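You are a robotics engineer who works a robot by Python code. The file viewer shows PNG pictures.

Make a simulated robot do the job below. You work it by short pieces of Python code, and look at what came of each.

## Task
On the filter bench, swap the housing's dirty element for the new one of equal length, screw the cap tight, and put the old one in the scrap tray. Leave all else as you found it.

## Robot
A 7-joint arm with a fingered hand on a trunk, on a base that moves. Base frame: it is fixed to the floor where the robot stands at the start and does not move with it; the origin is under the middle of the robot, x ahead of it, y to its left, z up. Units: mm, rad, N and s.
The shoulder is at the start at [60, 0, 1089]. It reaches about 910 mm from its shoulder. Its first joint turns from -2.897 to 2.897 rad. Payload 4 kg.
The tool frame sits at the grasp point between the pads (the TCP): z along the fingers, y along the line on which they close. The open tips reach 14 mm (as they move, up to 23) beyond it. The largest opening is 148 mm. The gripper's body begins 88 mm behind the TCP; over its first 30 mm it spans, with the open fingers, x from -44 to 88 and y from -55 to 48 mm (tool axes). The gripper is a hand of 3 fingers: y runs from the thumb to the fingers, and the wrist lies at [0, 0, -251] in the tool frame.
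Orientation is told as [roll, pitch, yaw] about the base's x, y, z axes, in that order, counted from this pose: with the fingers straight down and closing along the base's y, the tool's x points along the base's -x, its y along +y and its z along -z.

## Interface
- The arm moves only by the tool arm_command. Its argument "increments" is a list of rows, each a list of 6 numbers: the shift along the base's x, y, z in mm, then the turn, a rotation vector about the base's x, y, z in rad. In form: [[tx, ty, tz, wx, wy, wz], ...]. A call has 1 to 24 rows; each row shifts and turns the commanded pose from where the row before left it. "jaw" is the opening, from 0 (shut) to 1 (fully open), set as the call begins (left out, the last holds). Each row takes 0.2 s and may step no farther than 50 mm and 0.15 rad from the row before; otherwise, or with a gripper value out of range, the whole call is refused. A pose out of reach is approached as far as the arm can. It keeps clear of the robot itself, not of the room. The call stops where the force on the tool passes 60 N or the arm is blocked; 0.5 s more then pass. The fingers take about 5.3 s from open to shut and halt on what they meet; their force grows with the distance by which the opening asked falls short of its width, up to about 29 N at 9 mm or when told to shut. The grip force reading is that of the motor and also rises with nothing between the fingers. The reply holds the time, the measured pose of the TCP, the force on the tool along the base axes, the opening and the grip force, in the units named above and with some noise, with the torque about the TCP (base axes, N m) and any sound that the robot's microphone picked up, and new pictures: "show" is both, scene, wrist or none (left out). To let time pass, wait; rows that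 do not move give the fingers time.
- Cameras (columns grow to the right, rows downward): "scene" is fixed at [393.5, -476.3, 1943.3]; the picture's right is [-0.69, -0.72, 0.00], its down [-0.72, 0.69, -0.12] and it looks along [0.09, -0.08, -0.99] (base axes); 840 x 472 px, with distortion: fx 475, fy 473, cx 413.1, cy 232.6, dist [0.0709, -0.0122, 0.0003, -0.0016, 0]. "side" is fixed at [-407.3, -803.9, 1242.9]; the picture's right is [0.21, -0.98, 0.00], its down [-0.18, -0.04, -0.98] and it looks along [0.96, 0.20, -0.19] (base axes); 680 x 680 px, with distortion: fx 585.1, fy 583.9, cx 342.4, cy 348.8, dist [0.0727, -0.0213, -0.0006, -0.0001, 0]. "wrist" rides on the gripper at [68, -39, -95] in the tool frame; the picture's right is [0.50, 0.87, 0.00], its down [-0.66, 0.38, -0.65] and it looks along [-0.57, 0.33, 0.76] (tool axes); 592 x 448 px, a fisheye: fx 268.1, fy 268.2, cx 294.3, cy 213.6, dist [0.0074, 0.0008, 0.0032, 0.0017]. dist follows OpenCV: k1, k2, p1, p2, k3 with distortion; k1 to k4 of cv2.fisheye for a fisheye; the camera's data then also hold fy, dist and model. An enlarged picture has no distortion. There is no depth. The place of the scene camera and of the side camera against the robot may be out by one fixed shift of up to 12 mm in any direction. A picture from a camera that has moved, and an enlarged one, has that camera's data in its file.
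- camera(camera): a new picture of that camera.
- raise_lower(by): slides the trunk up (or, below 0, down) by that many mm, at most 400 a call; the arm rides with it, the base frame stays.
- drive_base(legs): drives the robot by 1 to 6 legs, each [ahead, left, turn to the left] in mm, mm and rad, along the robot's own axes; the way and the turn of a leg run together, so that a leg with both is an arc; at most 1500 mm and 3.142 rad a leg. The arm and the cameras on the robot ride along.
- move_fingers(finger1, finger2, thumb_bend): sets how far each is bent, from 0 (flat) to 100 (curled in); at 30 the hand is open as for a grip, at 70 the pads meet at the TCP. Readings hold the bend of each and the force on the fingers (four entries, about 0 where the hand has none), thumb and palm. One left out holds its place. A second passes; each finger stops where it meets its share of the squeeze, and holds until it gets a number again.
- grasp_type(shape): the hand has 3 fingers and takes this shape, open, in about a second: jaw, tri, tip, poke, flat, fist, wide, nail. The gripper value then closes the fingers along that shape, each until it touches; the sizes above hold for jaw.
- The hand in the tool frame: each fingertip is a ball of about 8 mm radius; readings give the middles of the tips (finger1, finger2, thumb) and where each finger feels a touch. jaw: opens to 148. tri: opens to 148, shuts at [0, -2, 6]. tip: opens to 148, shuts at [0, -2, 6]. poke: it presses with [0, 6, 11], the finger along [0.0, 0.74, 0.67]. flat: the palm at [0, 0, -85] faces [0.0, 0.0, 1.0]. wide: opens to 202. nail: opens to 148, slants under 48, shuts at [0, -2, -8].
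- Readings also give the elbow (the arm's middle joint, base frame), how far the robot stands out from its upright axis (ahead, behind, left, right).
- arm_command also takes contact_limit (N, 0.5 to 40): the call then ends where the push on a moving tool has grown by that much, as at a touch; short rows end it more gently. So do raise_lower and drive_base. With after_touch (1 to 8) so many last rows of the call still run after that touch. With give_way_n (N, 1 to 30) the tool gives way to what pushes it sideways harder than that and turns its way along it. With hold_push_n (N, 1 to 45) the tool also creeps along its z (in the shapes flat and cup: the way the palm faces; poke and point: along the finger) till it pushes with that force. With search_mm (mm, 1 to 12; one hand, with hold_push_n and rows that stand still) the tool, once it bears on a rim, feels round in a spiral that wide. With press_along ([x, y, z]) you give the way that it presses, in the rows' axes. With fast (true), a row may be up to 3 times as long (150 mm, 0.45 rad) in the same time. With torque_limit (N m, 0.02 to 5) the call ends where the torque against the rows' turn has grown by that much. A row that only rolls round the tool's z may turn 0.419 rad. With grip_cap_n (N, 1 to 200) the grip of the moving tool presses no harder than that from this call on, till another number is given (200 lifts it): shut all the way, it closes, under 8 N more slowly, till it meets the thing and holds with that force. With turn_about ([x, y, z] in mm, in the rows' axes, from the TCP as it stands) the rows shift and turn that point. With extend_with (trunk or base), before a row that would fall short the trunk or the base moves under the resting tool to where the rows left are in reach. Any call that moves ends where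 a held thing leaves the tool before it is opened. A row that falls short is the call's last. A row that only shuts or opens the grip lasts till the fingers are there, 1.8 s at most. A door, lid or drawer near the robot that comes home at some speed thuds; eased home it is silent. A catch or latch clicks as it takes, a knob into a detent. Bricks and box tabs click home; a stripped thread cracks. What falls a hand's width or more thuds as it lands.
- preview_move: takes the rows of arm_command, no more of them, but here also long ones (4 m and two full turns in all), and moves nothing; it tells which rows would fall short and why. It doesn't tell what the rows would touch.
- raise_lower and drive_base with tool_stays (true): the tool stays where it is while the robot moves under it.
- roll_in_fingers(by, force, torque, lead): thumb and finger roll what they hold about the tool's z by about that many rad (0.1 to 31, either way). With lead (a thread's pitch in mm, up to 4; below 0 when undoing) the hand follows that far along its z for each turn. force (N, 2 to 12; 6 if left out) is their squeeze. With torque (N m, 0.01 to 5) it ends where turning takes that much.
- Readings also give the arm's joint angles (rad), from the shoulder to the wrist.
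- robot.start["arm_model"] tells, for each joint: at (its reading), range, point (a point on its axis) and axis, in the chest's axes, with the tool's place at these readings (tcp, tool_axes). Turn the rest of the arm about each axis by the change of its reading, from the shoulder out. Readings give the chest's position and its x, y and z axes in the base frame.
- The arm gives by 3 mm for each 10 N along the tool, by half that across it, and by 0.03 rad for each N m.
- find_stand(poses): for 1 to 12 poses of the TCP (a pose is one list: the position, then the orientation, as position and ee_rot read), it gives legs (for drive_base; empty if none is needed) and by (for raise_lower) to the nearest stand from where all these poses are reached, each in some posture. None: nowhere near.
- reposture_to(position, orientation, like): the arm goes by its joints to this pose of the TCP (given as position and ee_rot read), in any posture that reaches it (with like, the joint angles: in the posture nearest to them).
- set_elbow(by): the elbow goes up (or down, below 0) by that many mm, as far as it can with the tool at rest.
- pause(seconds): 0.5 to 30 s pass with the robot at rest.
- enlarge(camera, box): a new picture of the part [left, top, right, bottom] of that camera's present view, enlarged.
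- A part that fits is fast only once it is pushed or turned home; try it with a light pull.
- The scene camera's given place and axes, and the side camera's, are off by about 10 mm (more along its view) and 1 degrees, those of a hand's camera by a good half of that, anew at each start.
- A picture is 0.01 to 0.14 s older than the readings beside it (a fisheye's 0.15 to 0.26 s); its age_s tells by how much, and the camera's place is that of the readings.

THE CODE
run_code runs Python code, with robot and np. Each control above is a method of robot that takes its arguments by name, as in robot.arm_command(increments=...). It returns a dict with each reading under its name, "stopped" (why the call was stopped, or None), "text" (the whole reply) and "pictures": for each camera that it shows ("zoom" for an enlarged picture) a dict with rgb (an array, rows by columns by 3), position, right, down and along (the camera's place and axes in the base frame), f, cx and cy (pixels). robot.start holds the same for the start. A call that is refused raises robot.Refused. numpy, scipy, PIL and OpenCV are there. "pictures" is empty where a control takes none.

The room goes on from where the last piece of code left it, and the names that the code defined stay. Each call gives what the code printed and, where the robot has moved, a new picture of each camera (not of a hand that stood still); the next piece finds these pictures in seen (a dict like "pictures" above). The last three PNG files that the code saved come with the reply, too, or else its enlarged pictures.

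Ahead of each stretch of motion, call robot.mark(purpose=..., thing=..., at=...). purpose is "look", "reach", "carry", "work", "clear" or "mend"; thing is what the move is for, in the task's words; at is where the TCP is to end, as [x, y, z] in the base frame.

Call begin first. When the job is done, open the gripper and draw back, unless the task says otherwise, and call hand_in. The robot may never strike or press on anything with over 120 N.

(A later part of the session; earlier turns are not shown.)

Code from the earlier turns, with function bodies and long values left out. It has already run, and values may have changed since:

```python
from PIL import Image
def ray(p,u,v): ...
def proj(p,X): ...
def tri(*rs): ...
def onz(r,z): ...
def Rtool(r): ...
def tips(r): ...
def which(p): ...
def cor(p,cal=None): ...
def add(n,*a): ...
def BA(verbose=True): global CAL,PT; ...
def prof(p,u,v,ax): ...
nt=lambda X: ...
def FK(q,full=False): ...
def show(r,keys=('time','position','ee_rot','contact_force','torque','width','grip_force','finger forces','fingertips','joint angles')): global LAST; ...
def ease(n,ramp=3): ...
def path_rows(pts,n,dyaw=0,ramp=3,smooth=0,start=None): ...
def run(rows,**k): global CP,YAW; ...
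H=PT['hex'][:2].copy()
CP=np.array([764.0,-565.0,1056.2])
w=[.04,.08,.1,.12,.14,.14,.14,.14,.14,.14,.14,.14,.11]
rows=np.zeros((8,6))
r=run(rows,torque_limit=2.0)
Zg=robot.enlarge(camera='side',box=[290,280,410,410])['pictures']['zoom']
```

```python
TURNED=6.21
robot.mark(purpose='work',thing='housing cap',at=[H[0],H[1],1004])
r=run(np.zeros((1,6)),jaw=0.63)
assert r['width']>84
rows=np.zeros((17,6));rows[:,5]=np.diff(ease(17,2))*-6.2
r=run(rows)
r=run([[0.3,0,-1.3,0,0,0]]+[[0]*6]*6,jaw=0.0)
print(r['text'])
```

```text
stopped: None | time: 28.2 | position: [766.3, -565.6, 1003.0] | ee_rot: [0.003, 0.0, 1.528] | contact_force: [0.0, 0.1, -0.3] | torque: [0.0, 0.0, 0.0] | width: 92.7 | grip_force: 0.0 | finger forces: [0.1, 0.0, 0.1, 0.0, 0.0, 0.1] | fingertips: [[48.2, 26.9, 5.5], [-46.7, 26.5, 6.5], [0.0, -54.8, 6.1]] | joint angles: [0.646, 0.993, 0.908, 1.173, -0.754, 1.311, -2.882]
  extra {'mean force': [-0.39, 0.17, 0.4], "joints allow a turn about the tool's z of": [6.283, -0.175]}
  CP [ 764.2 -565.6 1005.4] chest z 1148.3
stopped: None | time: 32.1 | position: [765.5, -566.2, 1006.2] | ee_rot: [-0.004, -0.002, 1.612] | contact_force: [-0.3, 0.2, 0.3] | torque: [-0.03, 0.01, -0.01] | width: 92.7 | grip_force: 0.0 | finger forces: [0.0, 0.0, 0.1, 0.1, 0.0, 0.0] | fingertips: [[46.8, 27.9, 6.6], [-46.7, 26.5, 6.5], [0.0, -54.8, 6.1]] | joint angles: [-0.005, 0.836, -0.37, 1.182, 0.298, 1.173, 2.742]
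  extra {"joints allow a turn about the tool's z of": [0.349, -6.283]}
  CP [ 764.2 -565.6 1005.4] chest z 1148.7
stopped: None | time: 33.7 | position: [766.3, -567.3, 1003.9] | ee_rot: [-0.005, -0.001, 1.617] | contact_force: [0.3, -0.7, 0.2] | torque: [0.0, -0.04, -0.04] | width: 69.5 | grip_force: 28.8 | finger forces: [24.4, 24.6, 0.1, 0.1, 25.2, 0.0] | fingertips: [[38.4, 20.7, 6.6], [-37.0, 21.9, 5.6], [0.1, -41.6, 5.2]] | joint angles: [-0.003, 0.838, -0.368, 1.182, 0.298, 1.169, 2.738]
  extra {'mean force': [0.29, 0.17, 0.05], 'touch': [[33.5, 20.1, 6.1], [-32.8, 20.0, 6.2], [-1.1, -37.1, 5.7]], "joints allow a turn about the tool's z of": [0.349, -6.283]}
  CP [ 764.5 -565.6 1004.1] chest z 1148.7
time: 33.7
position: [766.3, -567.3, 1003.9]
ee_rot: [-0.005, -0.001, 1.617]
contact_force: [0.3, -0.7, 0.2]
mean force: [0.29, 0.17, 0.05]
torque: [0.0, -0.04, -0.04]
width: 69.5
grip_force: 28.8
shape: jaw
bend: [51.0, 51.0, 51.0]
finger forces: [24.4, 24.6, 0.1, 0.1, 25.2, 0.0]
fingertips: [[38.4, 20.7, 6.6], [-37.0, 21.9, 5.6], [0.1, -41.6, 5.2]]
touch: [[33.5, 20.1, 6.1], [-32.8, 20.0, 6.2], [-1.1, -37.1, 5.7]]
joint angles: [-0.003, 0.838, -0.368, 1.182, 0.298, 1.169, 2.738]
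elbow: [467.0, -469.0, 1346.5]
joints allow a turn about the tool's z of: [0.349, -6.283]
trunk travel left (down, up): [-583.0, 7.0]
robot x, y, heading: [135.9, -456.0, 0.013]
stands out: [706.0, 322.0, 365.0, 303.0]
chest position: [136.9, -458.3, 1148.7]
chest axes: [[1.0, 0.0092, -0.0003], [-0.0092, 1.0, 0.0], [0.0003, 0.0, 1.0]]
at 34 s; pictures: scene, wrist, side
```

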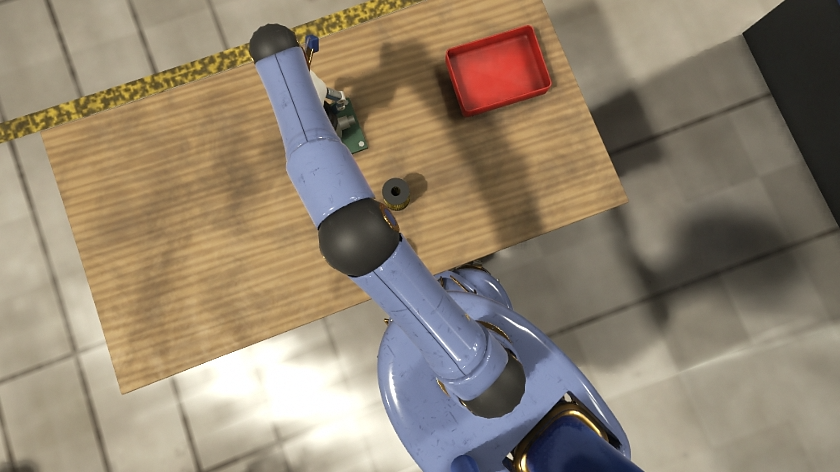

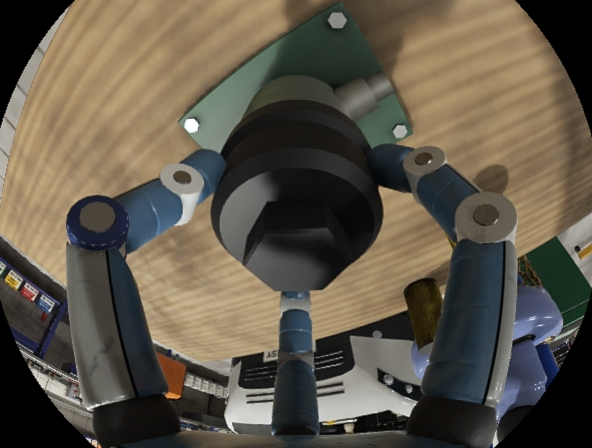

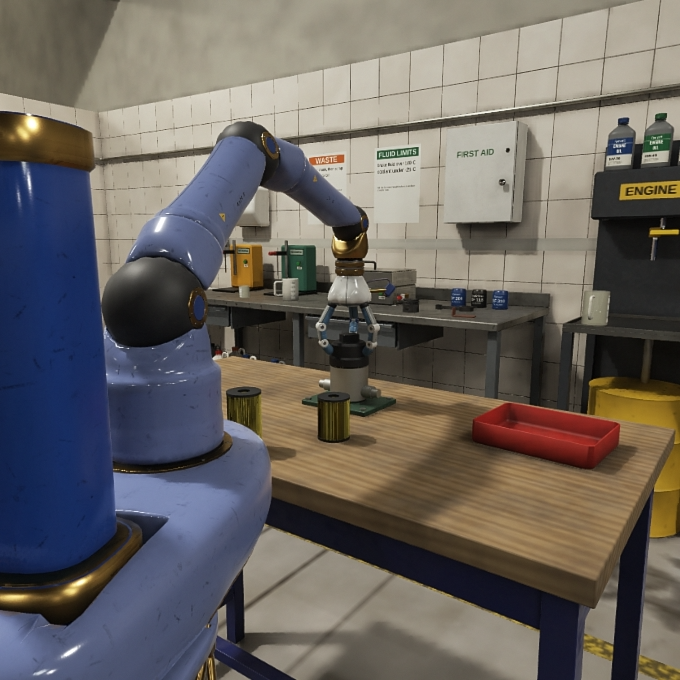

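```python
KEYS=('time','position','ee_rot','contact_force','torque','width','joint angles')
WG2=seen['wrist'];RG2=LAST
T2=0
for i in range(4):
    rows=np.zeros((11,6));rows[:,5]=0.14;rows[:,2]=0.14/6.283*3
    if i==0: rows[:5,2]+=0.4;rows[:5,0]-=0.15;rows[:5,1]+=0.1
    r=run(rows,torque_limit=2.0);T2+=1.54
    if r['stopped'] or r['contact_force'][2]>-3.5 or 'sound' in r['text']: break
print(T2,r['text'])
Zg=robot.enlarge(camera='side',box=[290,280,410,410])['pictures']['zoom']
```

```text
stopped: None | time: 36.3 | position: [764.4, -565.0, 1006.3] | ee_rot: [0.001, -0.001, -3.128] | contact_force: [-0.1, 1.8, -4.7] | torque: [0.06, 0.03, -0.02] | width: 69.4 | grip_force: 28.5 | finger forces: [24.0, 25.5, 0.0, 0.0, 25.9, 0.1] | fingertips: [[37.0, 23.0, 5.6], [-38.2, 19.8, 5.9], [0.1, -41.6, 5.2]] | joint angles: [0.18, 0.806, -0.03, 1.185, 0.024, 1.152, 1.36]
  extra {'touch': [[32.6, 20.7, 5.9], [-33.7, 20.8, 6.7], [-1.4, -37.4, 5.6]], "joints allow a turn about the tool's z of": [1.92, -4.887]}
  CP [ 763.7 -565.1 1006.8] chest z 1148.2
stopped: None | time: 38.9 | position: [763.4, -566.4, 1006.8] | ee_rot: [-0.005, 0.002, -1.588] | contact_force: [-5.4, 1.8, -7.0] | torque: [-0.08, 0.0, -0.07] | width: 69.4 | grip_force: 29.3 | finger forces: [24.1, 24.9, 0.1, 0.0, 27.9, 0.0] | fingertips: [[36.8, 21.6, 6.0], [-38.2, 19.8, 5.9], [0.1, -41.6, 5.2]] | joint angles: [0.349, 0.822, 0.276, 1.182, -0.216, 1.171, -0.047]
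  extra {'touch': [[32.9, 19.2, 6.4], [-32.6, 20.2, 6.0], [-1.0, -36.5, 6.0]], "joints allow a turn about the tool's z of": [3.491, -3.316]}
  CP [ 763.7 -565.1 1007.5] chest z 1148.2
stopped: None | time: 41.4 | position: [765.1, -567.0, 1006.6] | ee_rot: [-0.004, -0.002, -0.054] | contact_force: [0.9, -3.2, -8.0] | torque: [-0.03, -0.02, -0.08] | width: 69.4 | grip_force: 28.9 | finger forces: [24.2, 27.4, 0.1, 0.0, 26.0, 0.1] | fingertips: [[36.8, 21.4, 6.2], [-38.2, 19.8, 5.9], [0.1, -41.6, 5.2]] | joint angles: [0.52, 0.873, 0.6, 1.19, -0.483, 1.211, -1.431]
  extra {'touch': [[32.1, 20.3, 6.0], [-34.3, 20.2, 6.6], [-0.9, -37.7, 6.5]], "joints allow a turn about the tool's z of": [5.061, -1.745]}
  CP [ 763.7 -565.1 1008.3] chest z 1147.2
stopped: None | time: 43.9 | position: [765.5, -565.4, 1007.3] | ee_rot: [-0.002, -0.001, 1.492] | contact_force: [3.0, 0.8, -9.8] | torque: [0.0, -0.09, -0.08] | width: 69.4 | grip_force: 29.2 | finger forces: [25.5, 26.7, 0.0, 0.0, 24.8, 0.1] | fingertips: [[36.8, 21.4, 6.2], [-36.5, 21.9, 6.4], [0.1, -41.6, 5.2]] | joint angles: [0.646, 0.974, 0.895, 1.182, -0.735, 1.3, -2.854]
  extra {'touch': [[33.9, 19.4, 5.6], [-32.2, 20.7, 6.0], [-0.7, -37.3, 6.2]], "joints allow a turn about the tool's z of": [6.283, -0.175]}
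  CP [ 763.7 -565.1 1009. ] chest z 1148.5
6.16 time: 43.9
position: [765.5, -565.4, 1007.3]
ee_rot: [-0.002, -0.001, 1.492]
contact_force: [3.0, 0.8, -9.8]
torque: [0.0, -0.09, -0.08]
width: 69.4
grip_force: 29.2
shape: jaw
bend: [51.0, 51.0, 51.0]
finger forces: [25.5, 26.7, 0.0, 0.0, 24.8, 0.1]
fingertips: [[36.8, 21.4, 6.2], [-36.5, 21.9, 6.4], [0.1, -41.6, 5.2]]
touch: [[33.9, 19.4, 5.6], [-32.2, 20.7, 6.0], [-0.7, -37.3, 6.2]]
joint angles: [0.646, 0.974, 0.895, 1.182, -0.735, 1.3, -2.854]
elbow: [447.0, -609.2, 1319.0]
joints allow a turn about the tool's z of: [6.283, -0.175]
trunk travel left (down, up): [-583.0, 7.0]
robot x, y, heading: [135.9, -456.0, 0.013]
stands out: [707.0, 321.0, 364.0, 303.0]
chest position: [137.5, -459.1, 1148.5]
chest axes: [[1.0, 0.0093, -0.001], [-0.0093, 1.0, 0.0001], [0.001, -0.0001, 1.0]]
at 44 s; pictures: scene, wrist, side, 070_zoom.png
```

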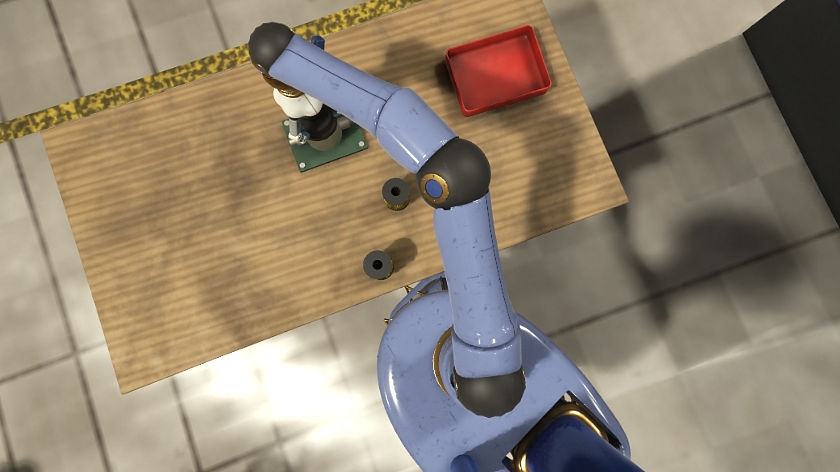

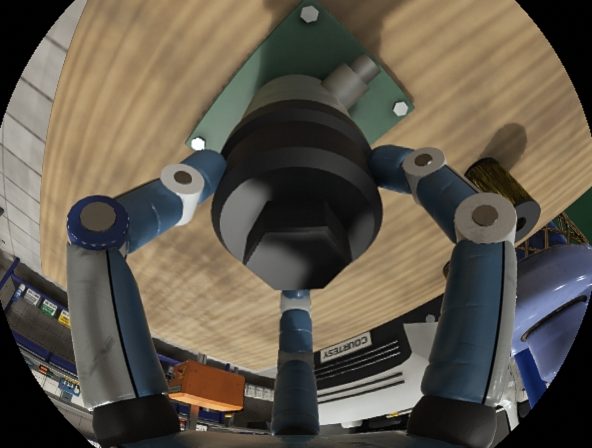

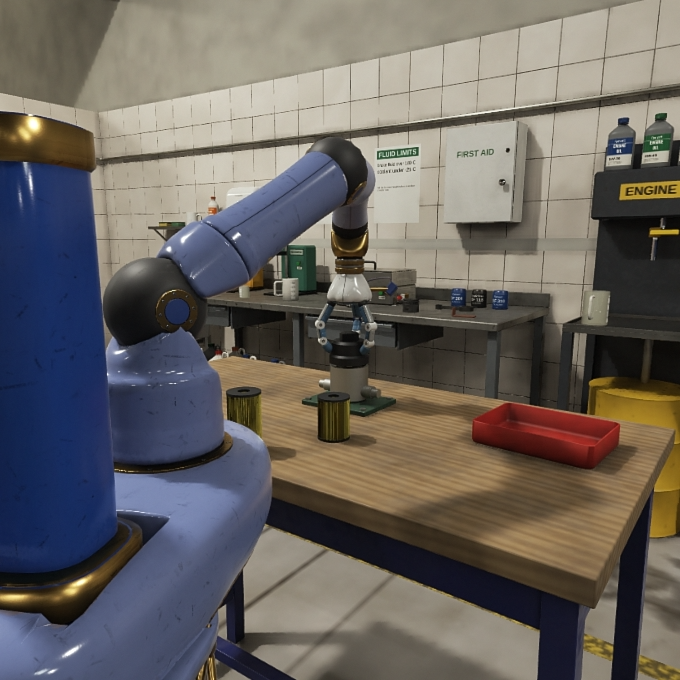

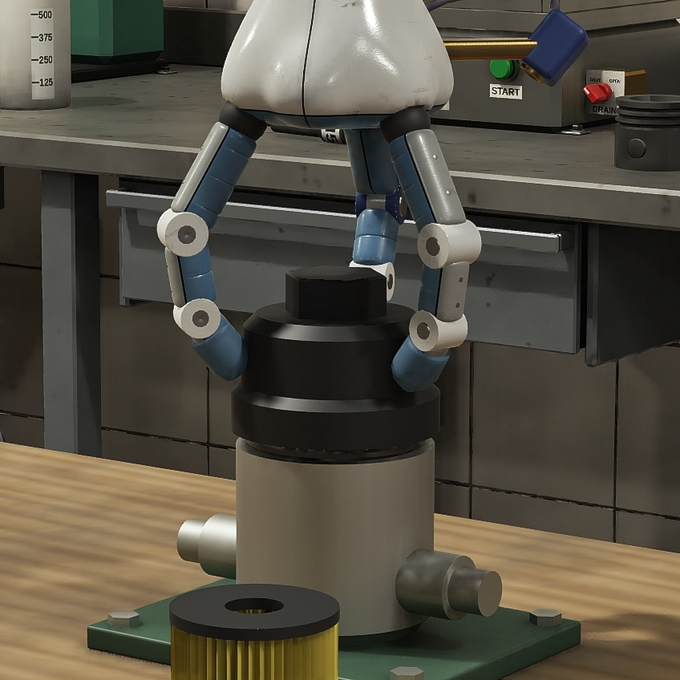

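```python
TURNED+=6.16
robot.mark(purpose='work',thing='housing cap',at=[H[0],H[1],1010])
r=run(np.zeros((4,6)),jaw=0.63)
assert r['width']>80
rows=np.zeros((17,6));rows[:,5]=np.diff(ease(17,2))*-6.16
r=run(rows)
r=run([[0,0,-2,0,0,0]]+[[0]*6]*6,jaw=0.0)
assert r['grip_force']>20
RG3=r
T3=0
for i in range(4):
    rows=np.zeros((11,6));rows[:,5]=0.14;rows[:,2]=0.14/6.283*3
    if i==0: rows[:5,2]+=0.45
    r=run(rows,torque_limit=2.0);T3+=1.54
    if r['stopped'] or r['contact_force'][2]>-3.5 or 'sound' in r['text']: break
print(T3,r['text'])
Zg=robot.enlarge(camera='side',box=[290,280,410,410])['pictures']['zoom']
```

```text
stopped: None | time: 47.1 | position: [766.9, -566.4, 1007.5] | ee_rot: [-0.002, 0.003, 1.488] | contact_force: [0.3, -0.6, 0.7] | torque: [-0.02, 0.01, 0.03] | width: 91.6 | grip_force: 0.1 | finger forces: [0.0, 0.0, 0.0, 0.0, 0.0, 0.0] | fingertips: [[46.8, 26.0, 5.8], [-47.0, 26.2, 6.3], [-0.2, -54.4, 5.3]] | joint angles: [0.642, 0.979, 0.892, 1.173, -0.735, 1.3, -2.854]
  extra {'mean force': [0.0, 0.04, 0.41], "joints allow a turn about the tool's z of": [6.283, -0.175]}
  CP [ 763.7 -565.1 1009. ] chest z 1148.6
stopped: None | time: 51.0 | position: [764.2, -565.6, 1010.2] | ee_rot: [0.002, -0.002, 1.605] | contact_force: [0.7, 0.9, 0.1] | torque: [0.0, 0.01, 0.0] | width: 91.7 | grip_force: 0.0 | finger forces: [0.0, 0.0, 0.0, 0.0, 0.0, 0.0] | fingertips: [[46.8, 26.0, 5.8], [-47.0, 26.2, 6.3], [-0.2, -54.4, 5.3]] | joint angles: [-0.005, 0.831, -0.374, 1.171, 0.295, 1.192, 2.751]
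  extra {"joints allow a turn about the tool's z of": [0.349, -6.283]}
  CP [ 763.7 -565.1 1009. ] chest z 1148.3
stopped: None | time: 52.5 | position: [764.8, -564.4, 1008.3] | ee_rot: [0.003, -0.004, 1.611] | contact_force: [0.2, 0.2, 0.2] | torque: [0.01, -0.04, 0.03] | width: 68.5 | grip_force: 28.8 | finger forces: [23.8, 24.5, 0.0, 0.0, 25.4, 0.0] | fingertips: [[37.6, 20.9, 5.8], [-35.7, 20.3, 4.7], [0.2, -41.9, 5.8]] | joint angles: [-0.005, 0.836, -0.372, 1.173, 0.295, 1.185, 2.745]
  extra {'mean force': [0.21, 0.01, 0.08], 'touch': [[32.9, 19.5, 5.7], [-32.8, 18.6, 5.8], [0.3, -37.9, 5.9]], "joints allow a turn about the tool's z of": [0.349, -6.283]}
  CP [ 763.7 -565.1 1007. ] chest z 1148.3
stopped: None | time: 55.1 | position: [762.5, -566.2, 1009.7] | ee_rot: [-0.004, -0.001, -3.132] | contact_force: [-3.1, 0.7, -9.8] | torque: [-0.05, 0.0, -0.02] | width: 68.4 | grip_force: 29.2 | finger forces: [23.3, 25.9, 0.0, 0.1, 26.2, 0.0] | fingertips: [[35.7, 20.8, 5.3], [-37.3, 20.9, 6.8], [-0.4, -42.1, 4.7]] | joint angles: [0.162, 0.803, -0.065, 1.178, 0.054, 1.164, 1.342]
  extra {'touch': [[32.5, 19.2, 6.1], [-32.5, 18.1, 6.1], [0.2, -36.7, 6.0]], "joints allow a turn about the tool's z of": [1.92, -4.887]}
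  CP [ 763.7 -565.1 1010. ] chest z 1148.3
stopped: None | time: 57.6 | position: [764.9, -565.6, 1010.5] | ee_rot: [-0.002, -0.003, -1.593] | contact_force: [-0.9, 0.0, -9.0] | torque: [0.03, -0.04, -0.04] | width: 68.4 | grip_force: 29.0 | finger forces: [24.5, 25.2, 0.0, 0.0, 27.5, 0.0] | fingertips: [[37.8, 19.4, 5.4], [-36.8, 21.5, 6.3], [-0.4, -42.1, 4.7]] | joint angles: [0.344, 0.813, 0.269, 1.182, -0.215, 1.173, -0.042]
  extra {'touch': [[32.5, 19.1, 5.7], [-33.0, 18.1, 6.0], [0.8, -36.6, 5.9]], "joints allow a turn about the tool's z of": [3.491, -3.316]}
  CP [ 763.7 -565.1 1010.7] chest z 1148.5
stopped: None | time: 60.3 | position: [765.0, -565.9, 1011.0] | ee_rot: [-0.002, 0.0, -0.047] | contact_force: [-1.3, -1.1, -10.3] | torque: [-0.02, -0.01, -0.09] | width: 68.4 | grip_force: 29.6 | finger forces: [24.3, 24.2, 0.0, 0.1, 27.5, 0.1] | fingertips: [[37.8, 19.4, 5.4], [-36.3, 19.9, 6.3], [-0.4, -42.1, 4.7]] | joint angles: [0.515, 0.871, 0.599, 1.18, -0.478, 1.223, -1.442]
  extra {'touch': [[34.0, 18.0, 5.7], [-33.1, 16.6, 5.7], [0.8, -36.7, 5.9]], "joints allow a turn about the tool's z of": [5.061, -1.745]}
  CP [ 763.7 -565.1 1011.5] chest z 1148.1
stopped: None | time: 62.8 | position: [764.7, -566.0, 1011.0] | ee_rot: [0.002, 0.001, 1.486] | contact_force: [-3.9, 1.3, -10.2] | torque: [0.06, -0.03, -0.09] | width: 68.2 | grip_force: 29.0 | finger forces: [24.0, 26.2, 0.1, 0.0, 25.1, 0.0] | fingertips: [[37.8, 19.4, 5.4], [-37.9, 20.5, 5.7], [-0.4, -42.1, 4.7]] | joint angles: [0.642, 0.97, 0.888, 1.175, -0.724, 1.309, -2.854]
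  extra {'touch': [[33.1, 17.7, 6.3], [-32.7, 17.7, 5.6], [0.8, -36.5, 5.5]], "joints allow a turn about the tool's z of": [6.283, -0.175]}
  CP [ 763.7 -565.1 1012.2] chest z 1149.1
6.16 time: 62.8
position: [764.7, -566.0, 1011.0]
ee_rot: [0.002, 0.001, 1.486]
contact_force: [-3.9, 1.3, -10.2]
torque: [0.06, -0.03, -0.09]
width: 68.2
grip_force: 29.0
shape: jaw
bend: [52.0, 52.0, 51.0]
finger forces: [24.0, 26.2, 0.1, 0.0, 25.1, 0.0]
fingertips: [[37.8, 19.4, 5.4], [-37.9, 20.5, 5.7], [-0.4, -42.1, 4.7]]
touch: [[33.1, 17.7, 6.3], [-32.7, 17.7, 5.6], [0.8, -36.5, 5.5]]
joint angles: [0.642, 0.97, 0.888, 1.175, -0.724, 1.309, -2.854]
elbow: [445.5, -606.8, 1319.9]
joints allow a turn about the tool's z of: [6.283, -0.175]
trunk travel left (down, up): [-583.0, 7.0]
robot x, y, heading: [135.9, -455.9, 0.013]
stands out: [706.0, 322.0, 365.0, 303.0]
chest position: [136.9, -459.6, 1149.1]
chest axes: [[1.0, 0.0093, -0.0006], [-0.0093, 1.0, 0.0], [0.0006, 0.0, 1.0]]
at 63 s; pictures: scene, wrist, side, 079_zoom.png
```

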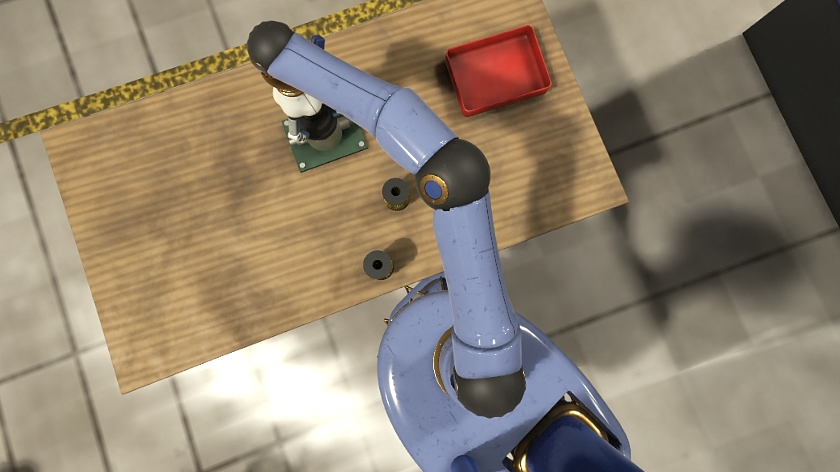

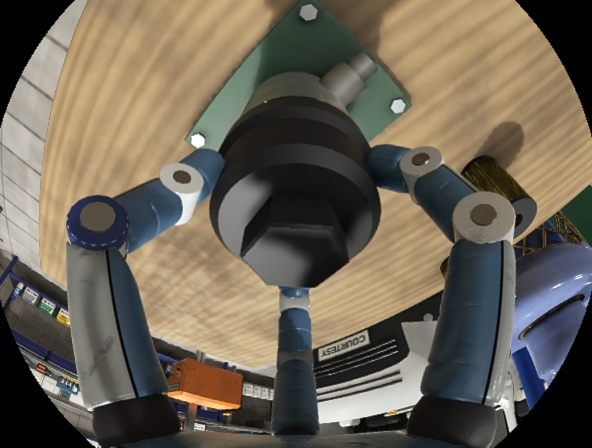

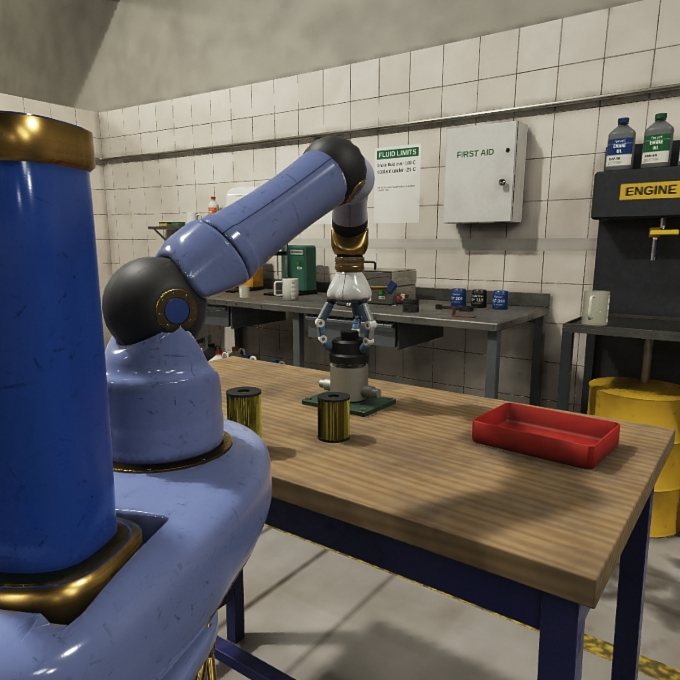

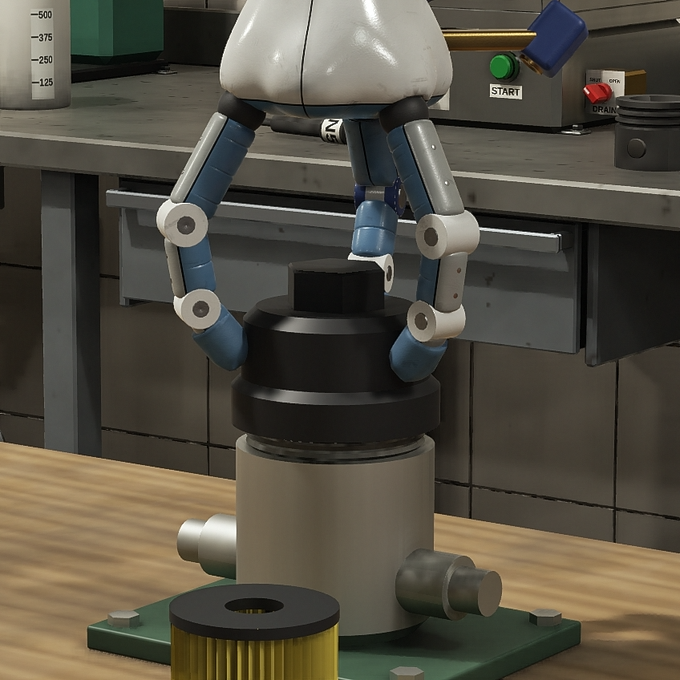

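```python
TURNED+=6.16
Zi=robot.enlarge(camera='side',box=[322,335,378,385])['pictures']['zoom']
im=(255*(Zi['rgb']/255.)**0.55).astype(np.uint8);Image.fromarray(im).save('a.png')
```

```text
at 63 s; pictures: a.png
```

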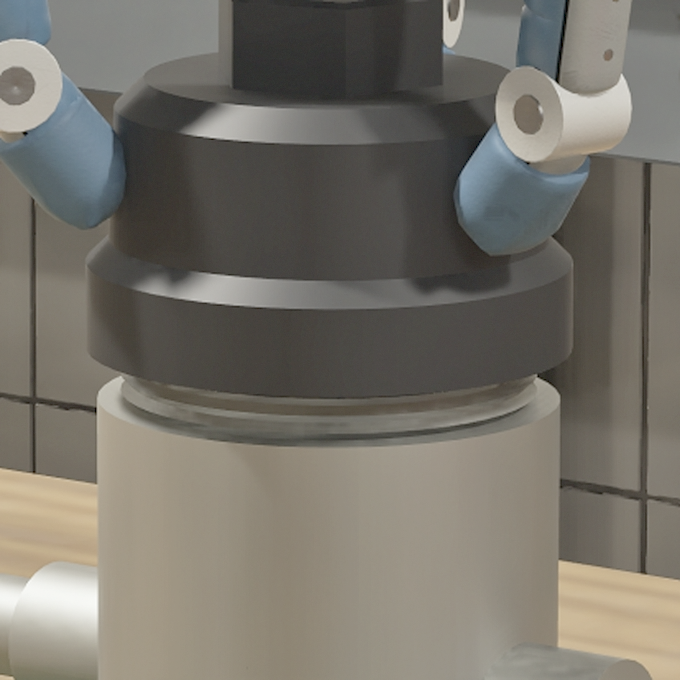

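```python
robot.mark(purpose='work',thing='housing cap',at=[H[0],H[1],1014])
r=run(np.zeros((1,6)),jaw=0.63)
assert r['width']>80
rows=np.zeros((17,6));rows[:,5]=np.diff(ease(17,2))*-6.16
r=run(rows)
r=run([[0,0,-2.5,0,0,0]]+[[0]*6]*6,jaw=0.0)
assert r['grip_force']>20
RG4=r;WG4=robot.camera(camera='wrist')['pictures']['wrist']
T4=0
for i in range(4):
    rows=np.zeros((11,6));rows[:,5]=0.14;rows[:,2]=0.14/6.283*3
    if i==0: rows[:5,2]+=0.45
    r=run(rows,torque_limit=2.0);T4+=1.54
    if r['stopped'] or r['contact_force'][2]>-3.5 or 'sound' in r['text']: break
print(T4,r['text'])
Zg=robot.enlarge(camera='side',box=[290,280,410,410])['pictures']['zoom']
```

```text
stopped: None | time: 65.4 | position: [764.8, -566.2, 1010.7] | ee_rot: [0.002, 0.001, 1.486] | contact_force: [0.4, -0.6, -0.2] | torque: [-0.01, -0.01, 0.0] | width: 92.6 | grip_force: 0.0 | finger forces: [0.1, 0.0, 0.0, 0.1, 0.0, 0.1] | fingertips: [[46.9, 26.2, 6.2], [-46.8, 27.1, 6.8], [0.7, -54.2, 5.5]] | joint angles: [0.639, 0.972, 0.887, 1.171, -0.724, 1.309, -2.854]
  extra {'mean force': [-0.26, 0.04, 0.24], "joints allow a turn about the tool's z of": [6.283, -0.175]}
  CP [ 763.7 -565.1 1012.2] chest z 1149.1
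stopped: None | time: 69.3 | position: [764.2, -564.8, 1014.6] | ee_rot: [0.004, 0.0, 1.607] | contact_force: [-0.3, 1.3, 0.8] | torque: [0.03, 0.01, -0.02] | width: 92.7 | grip_force: 0.0 | finger forces: [0.0, 0.1, 0.0, 0.1, 0.0, 0.0] | fingertips: [[46.9, 26.2, 6.2], [-46.8, 27.1, 6.8], [0.4, -55.1, 6.3]] | joint angles: [-0.016, 0.831, -0.386, 1.166, 0.3, 1.203, 2.752]
  extra {"joints allow a turn about the tool's z of": [0.349, -6.283]}
  CP [ 763.7 -565.1 1012.2] chest z 1148.7
stopped: None | time: 71.0 | position: [765.0, -565.7, 1012.9] | ee_rot: [0.0, 0.0, 1.61] | contact_force: [1.7, 0.4, -0.2] | torque: [0.05, -0.01, 0.03] | width: 67.1 | grip_force: 29.3 | finger forces: [24.7, 24.9, 0.0, 0.1, 26.7, 0.1] | fingertips: [[35.7, 21.4, 4.9], [-34.7, 20.9, 4.8], [0.4, -40.1, 4.4]] | joint angles: [-0.014, 0.831, -0.386, 1.173, 0.3, 1.194, 2.745]
  extra {'mean force': [0.56, 0.1, 0.22], 'touch': [[32.2, 18.9, 6.0], [-31.7, 17.9, 6.0], [0.3, -36.4, 6.1]], "joints allow a turn about the tool's z of": [0.349, -6.283]}
  CP [ 763.7 -565.1 1009.7] chest z 1148.7
stopped: None | time: 73.7 | position: [764.2, -565.8, 1016.1] | ee_rot: [0.002, 0.002, -3.133] | contact_force: [0.2, 0.0, -1.1] | torque: [0.02, -0.01, -0.03] | width: 67.1 | grip_force: 28.1 | finger forces: [26.3, 25.2, 0.1, 0.0, 27.9, 0.0] | fingertips: [[35.7, 21.4, 4.9], [-34.7, 20.9, 4.8], [0.4, -40.1, 4.4]] | joint angles: [0.169, 0.792, -0.047, 1.178, 0.037, 1.169, 1.353]
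  extra {'touch': [[31.3, 17.3, 5.6], [-32.1, 18.5, 5.3], [0.2, -37.0, 5.6]], "joints allow a turn about the tool's z of": [1.92, -4.887]}
  CP [ 763.7 -565.1 1012.7] chest z 1149.1
1.54 time: 73.7
position: [764.2, -565.8, 1016.1]
ee_rot: [0.002, 0.002, -3.133]
contact_force: [0.2, 0.0, -1.1]
torque: [0.02, -0.01, -0.03]
width: 67.1
grip_force: 28.1
shape: jaw
bend: [52.0, 52.0, 52.0]
finger forces: [26.3, 25.2, 0.1, 0.0, 27.9, 0.0]
fingertips: [[35.7, 21.4, 4.9], [-34.7, 20.9, 4.8], [0.4, -40.1, 4.4]]
touch: [[31.3, 17.3, 5.6], [-32.1, 18.5, 5.3], [0.2, -37.0, 5.6]]
joint angles: [0.169, 0.792, -0.047, 1.178, 0.037, 1.169, 1.353]
elbow: [459.3, -501.6, 1357.7]
joints allow a turn about the tool's z of: [1.92, -4.887]
trunk travel left (down, up): [-584.0, 6.0]
robot x, y, heading: [135.9, -456.0, 0.013]
stands out: [721.0, 322.0, 365.0, 303.0]
chest position: [136.5, -459.6, 1149.1]
chest axes: [[1.0, 0.0092, -0.0002], [-0.0092, 1.0, 0.0], [0.0002, 0.0, 1.0]]
at 74 s; pictures: scene, wrist, side, 087_zoom.png
```

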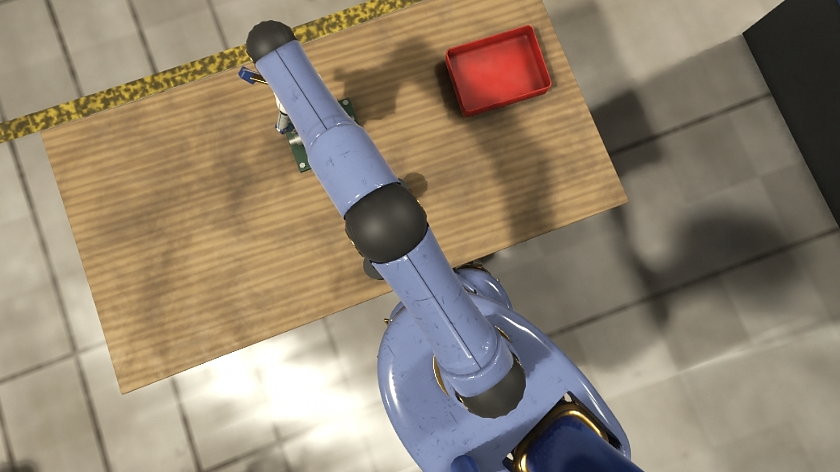

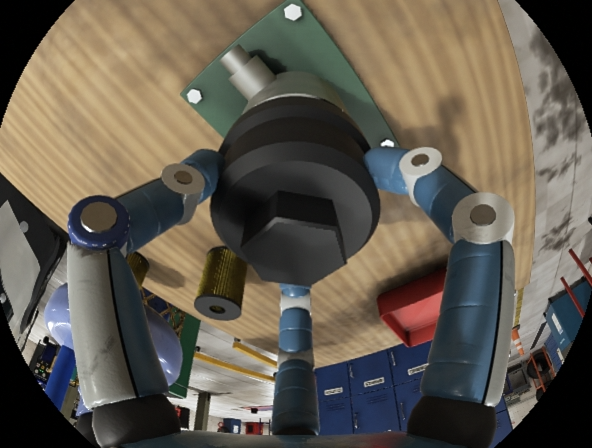

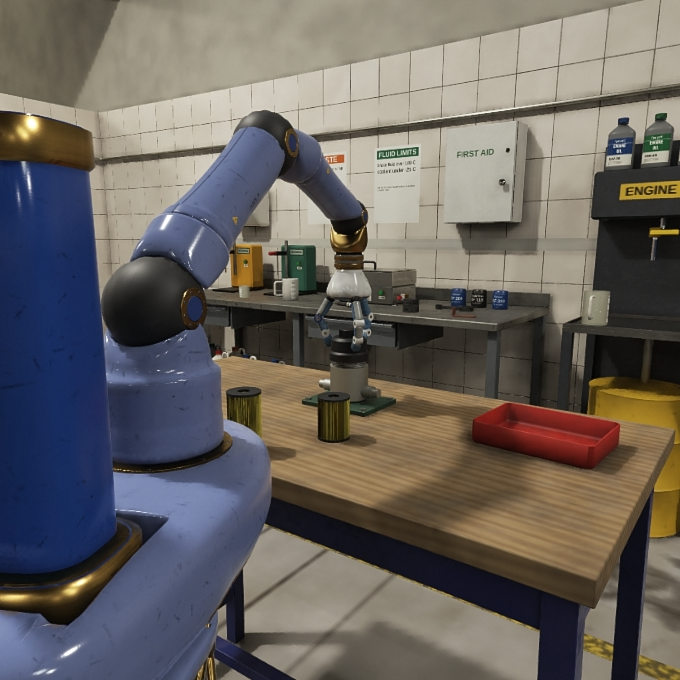

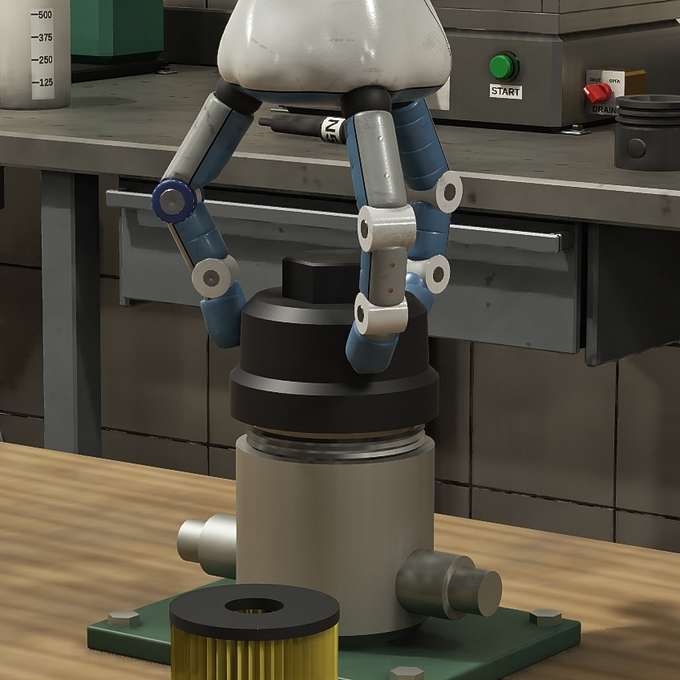

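```python
RFREE=LAST;WFREE=seen['wrist']
def sync():
    global CP
    CP=np.array(LAST['position'],float)
sync()
CAPXY=np.array([690.,-380.])
robot.mark(purpose='carry',thing='housing cap',at=[*CAPXY,916])
r=run(path_rows([CP+[0,0,48]],8,ramp=3),contact_limit=10)
Zg=robot.enlarge(camera='side',box=[290,280,410,410])['pictures']['zoom']
```

```text
stopped: None | time: 76.1 | position: [764.0, -564.8, 1063.6] | ee_rot: [0.001, 0.0, -3.135] | contact_force: [-0.5, 0.4, -0.9] | torque: [-0.03, -0.01, -0.03] | width: 67.5 | grip_force: 29.2 | finger forces: [25.3, 25.1, 0.0, 0.1, 28.4, 0.0] | fingertips: [[35.7, 21.4, 4.9], [-36.2, 19.3, 5.1], [0.4, -40.1, 4.4]] | joint angles: [0.166, 0.75, -0.054, 1.101, 0.038, 1.286, 1.358]
  extra {'touch': [[31.7, 18.0, 5.9], [-32.2, 18.0, 5.9], [-0.1, -37.1, 6.3]], "joints allow a turn about the tool's z of": [1.92, -4.712]}
  CP [ 764.2 -565.8 1064.1] chest z 1149.1
at 76 s; pictures: scene, wrist, side, 090_zoom.png
```

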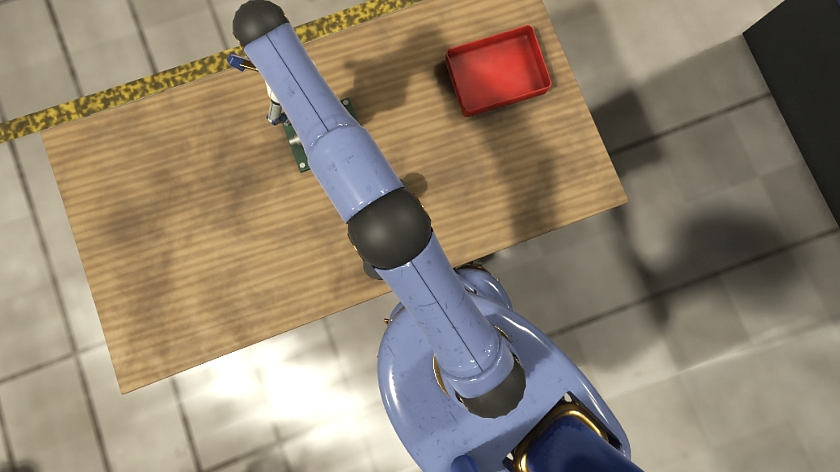

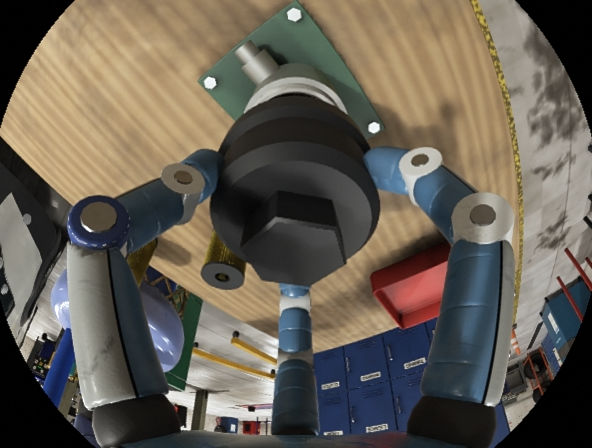

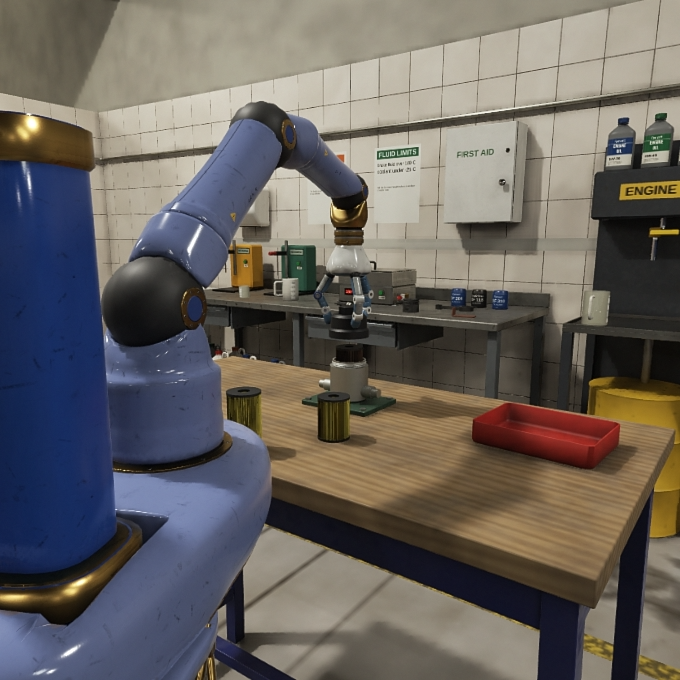

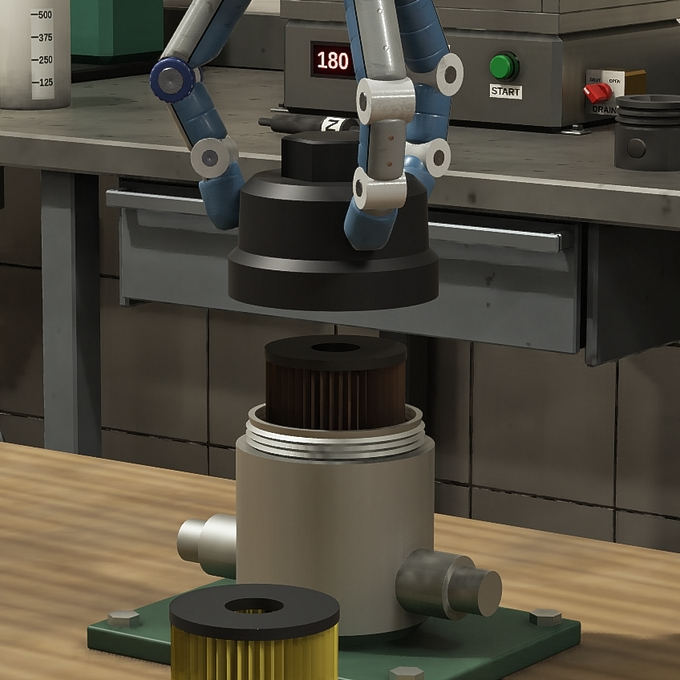

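```python
ZOLD=Zg
print([prof(Zg,*uv,H) for uv in [(336,347),(265,348),(407,348),(250,417),(422,417)]])
ZT=876.7
rows=path_rows([[*(CAPXY+[12,-30]),1068],[*CAPXY,1000],[*CAPXY,ZT+39.5+8]],17,dyaw=0.8,smooth=35)
r=run(rows)
r=run([[0,0,-2,0,0,0]]*2+[[0,0,-1,0,0,0]]*8,contact_limit=2.5)
print(r['text'])
Zg=robot.enlarge(camera='side',box=[190,330,310,450])['pictures']['zoom']
Zj=robot.enlarge(camera='scene',box=[270,80,390,185])['pictures']['zoom']
```

```text
[(-0.1, 1003.3), (-28.5, 1002.9), (28.2, 1003.1), (-34.6, 974.8), (34.4, 975.0)]
stopped: None | time: 80.1 | position: [689.7, -377.2, 924.8] | ee_rot: [0.002, 0.0, -2.328] | contact_force: [0.1, -0.7, -0.1] | torque: [0.05, -0.01, 0.01] | width: 67.5 | grip_force: 29.4 | finger forces: [25.5, 24.8, 0.0, 0.0, 29.7, 0.1] | fingertips: [[35.8, 19.7, 4.8], [-35.0, 20.1, 5.0], [0.4, -40.1, 4.4]] | joint angles: [-0.045, 0.716, 0.147, 1.655, -0.136, 0.778, 1.021]
  extra {'touch': [[31.7, 18.2, 5.9], [-32.1, 17.6, 6.1], [-0.4, -36.9, 6.6]], "joints allow a turn about the tool's z of": [2.793, -4.712]}
  CP [ 690.  -380.   924.2] chest z 1149.6
stopped: stopped in row 6: the force on the tool changed by as much as was asked; the commanded pose now lies on the row's line, as far along as the tool got | time: 81.8 | position: [691.0, -378.2, 918.4] | ee_rot: [0.001, -0.002, -2.33] | contact_force: [0.3, 0.3, -1.4] | torque: [0.02, 0.0, 0.0] | width: 67.5 | grip_force: 29.1 | finger forces: [24.8, 25.0, 0.1, 0.0, 29.9, 0.0] | fingertips: [[35.8, 19.7, 4.8], [-35.9, 20.4, 4.9], [0.4, -40.1, 4.4]] | joint angles: [-0.045, 0.73, 0.143, 1.651, -0.136, 0.771, 1.021]
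  extra {'touch': [[31.9, 17.7, 6.5], [-32.5, 17.9, 6.4], [0.8, -36.8, 6.4]], "joints allow a turn about the tool's z of": [2.793, -4.712], 'stopped in row 6': "the force on the tool changed by as much as was asked; the commanded pose now lies on the row's line, as far along as the tool got"}
  CP [ 691.  -378.2  918.4] chest z 1149.6
time: 81.8
position: [691.0, -378.2, 918.4]
ee_rot: [0.001, -0.002, -2.33]
contact_force: [0.3, 0.3, -1.4]
torque: [0.02, 0.0, 0.0]
width: 67.5
grip_force: 29.1
shape: jaw
bend: [52.0, 52.0, 51.0]
finger forces: [24.8, 25.0, 0.1, 0.0, 29.9, 0.0]
fingertips: [[35.8, 19.7, 4.8], [-35.9, 20.4, 4.9], [0.4, -40.1, 4.4]]
touch: [[31.9, 17.7, 6.5], [-32.5, 17.9, 6.4], [0.8, -36.8, 6.4]]
joint angles: [-0.045, 0.73, 0.143, 1.651, -0.136, 0.771, 1.021]
elbow: [447.9, -437.6, 1377.8]
joints allow a turn about the tool's z of: [2.793, -4.712]
trunk travel left (down, up): [-585.0, 5.0]
robot x, y, heading: [135.9, -456.0, 0.013]
stands out: [630.0, 322.0, 365.0, 303.0]
chest position: [136.5, -458.0, 1149.6]
chest axes: [[1.0, 0.0092, -0.0002], [-0.0092, 1.0, -0.0001], [0.0002, 0.0001, 1.0]]
stopped in row 6: the force on the tool changed by as much as was asked; the commanded pose now lies on the row's line, as far along as the tool got
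at 82 s; pictures: scene, wrist, side, 094_zoom.png, 095_zoom.png
```

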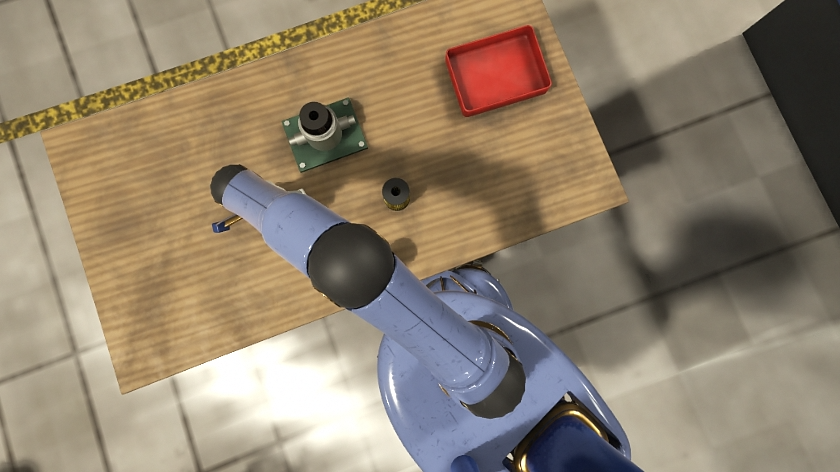

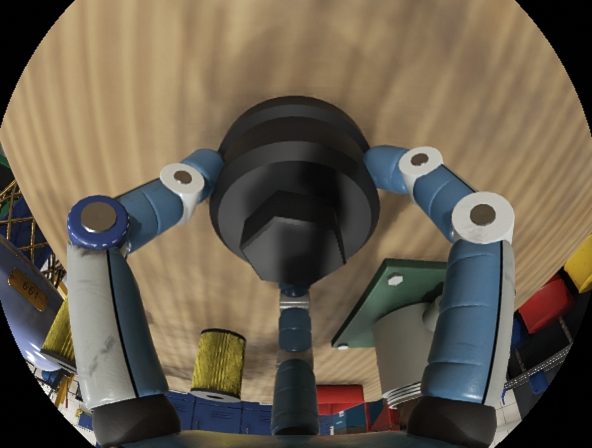

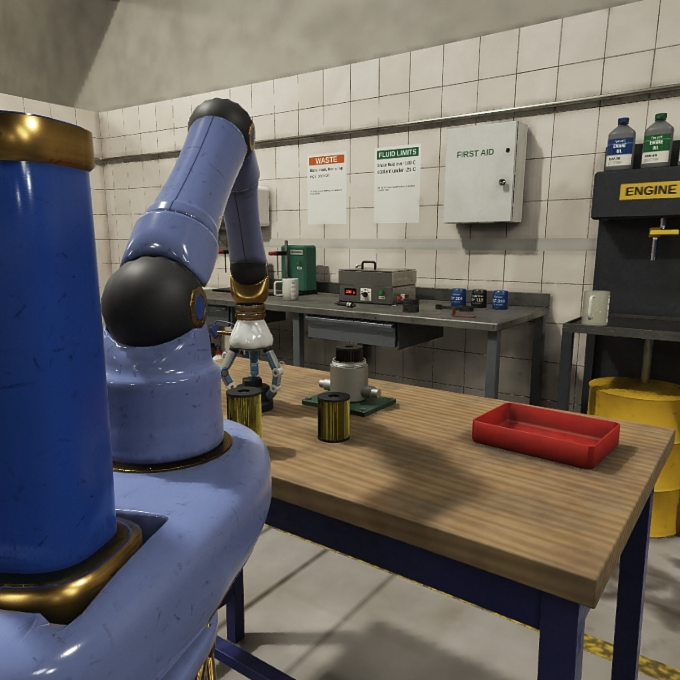

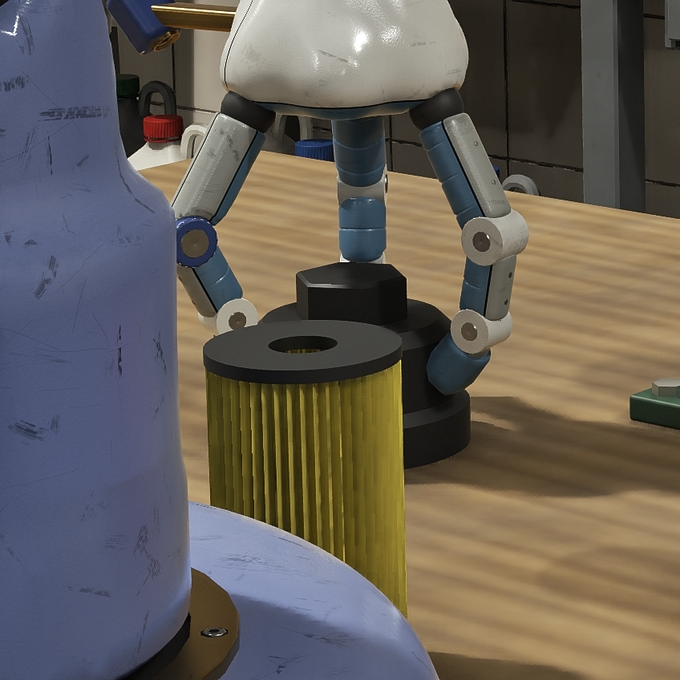

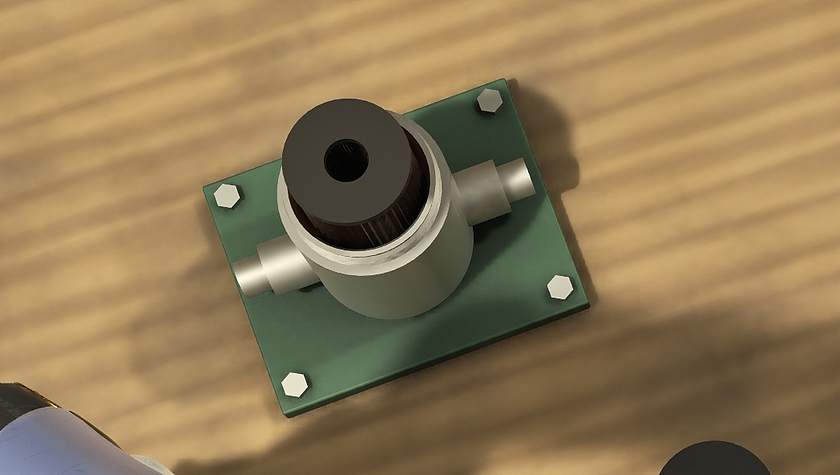

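```python
r=run([[0,0,-.9,0,0,0]]*3+[[0]*6]*2,contact_limit=6)
```

```text
stopped: None | time: 83.0 | position: [690.6, -379.8, 918.3] | ee_rot: [0.001, 0.0, -2.33] | contact_force: [0.5, -0.4, 3.2] | torque: [0.01, -0.02, 0.03] | width: 67.5 | grip_force: 28.6 | finger forces: [25.4, 25.2, 0.0, 0.0, 30.1, 0.0] | fingertips: [[35.8, 19.7, 4.8], [-34.8, 19.6, 5.5], [0.4, -40.1, 4.4]] | joint angles: [-0.044, 0.728, 0.143, 1.655, -0.136, 0.766, 1.021]
  extra {'mean force': [0.12, 0.82, 2.43], 'touch': [[31.9, 18.4, 6.5], [-32.6, 16.9, 6.3], [-0.4, -37.7, 6.0]], "joints allow a turn about the tool's z of": [2.793, -4.712]}
  CP [ 691.  -378.2  915.7] chest z 1149.6
at 83 s; pictures: scene, wrist, side
```

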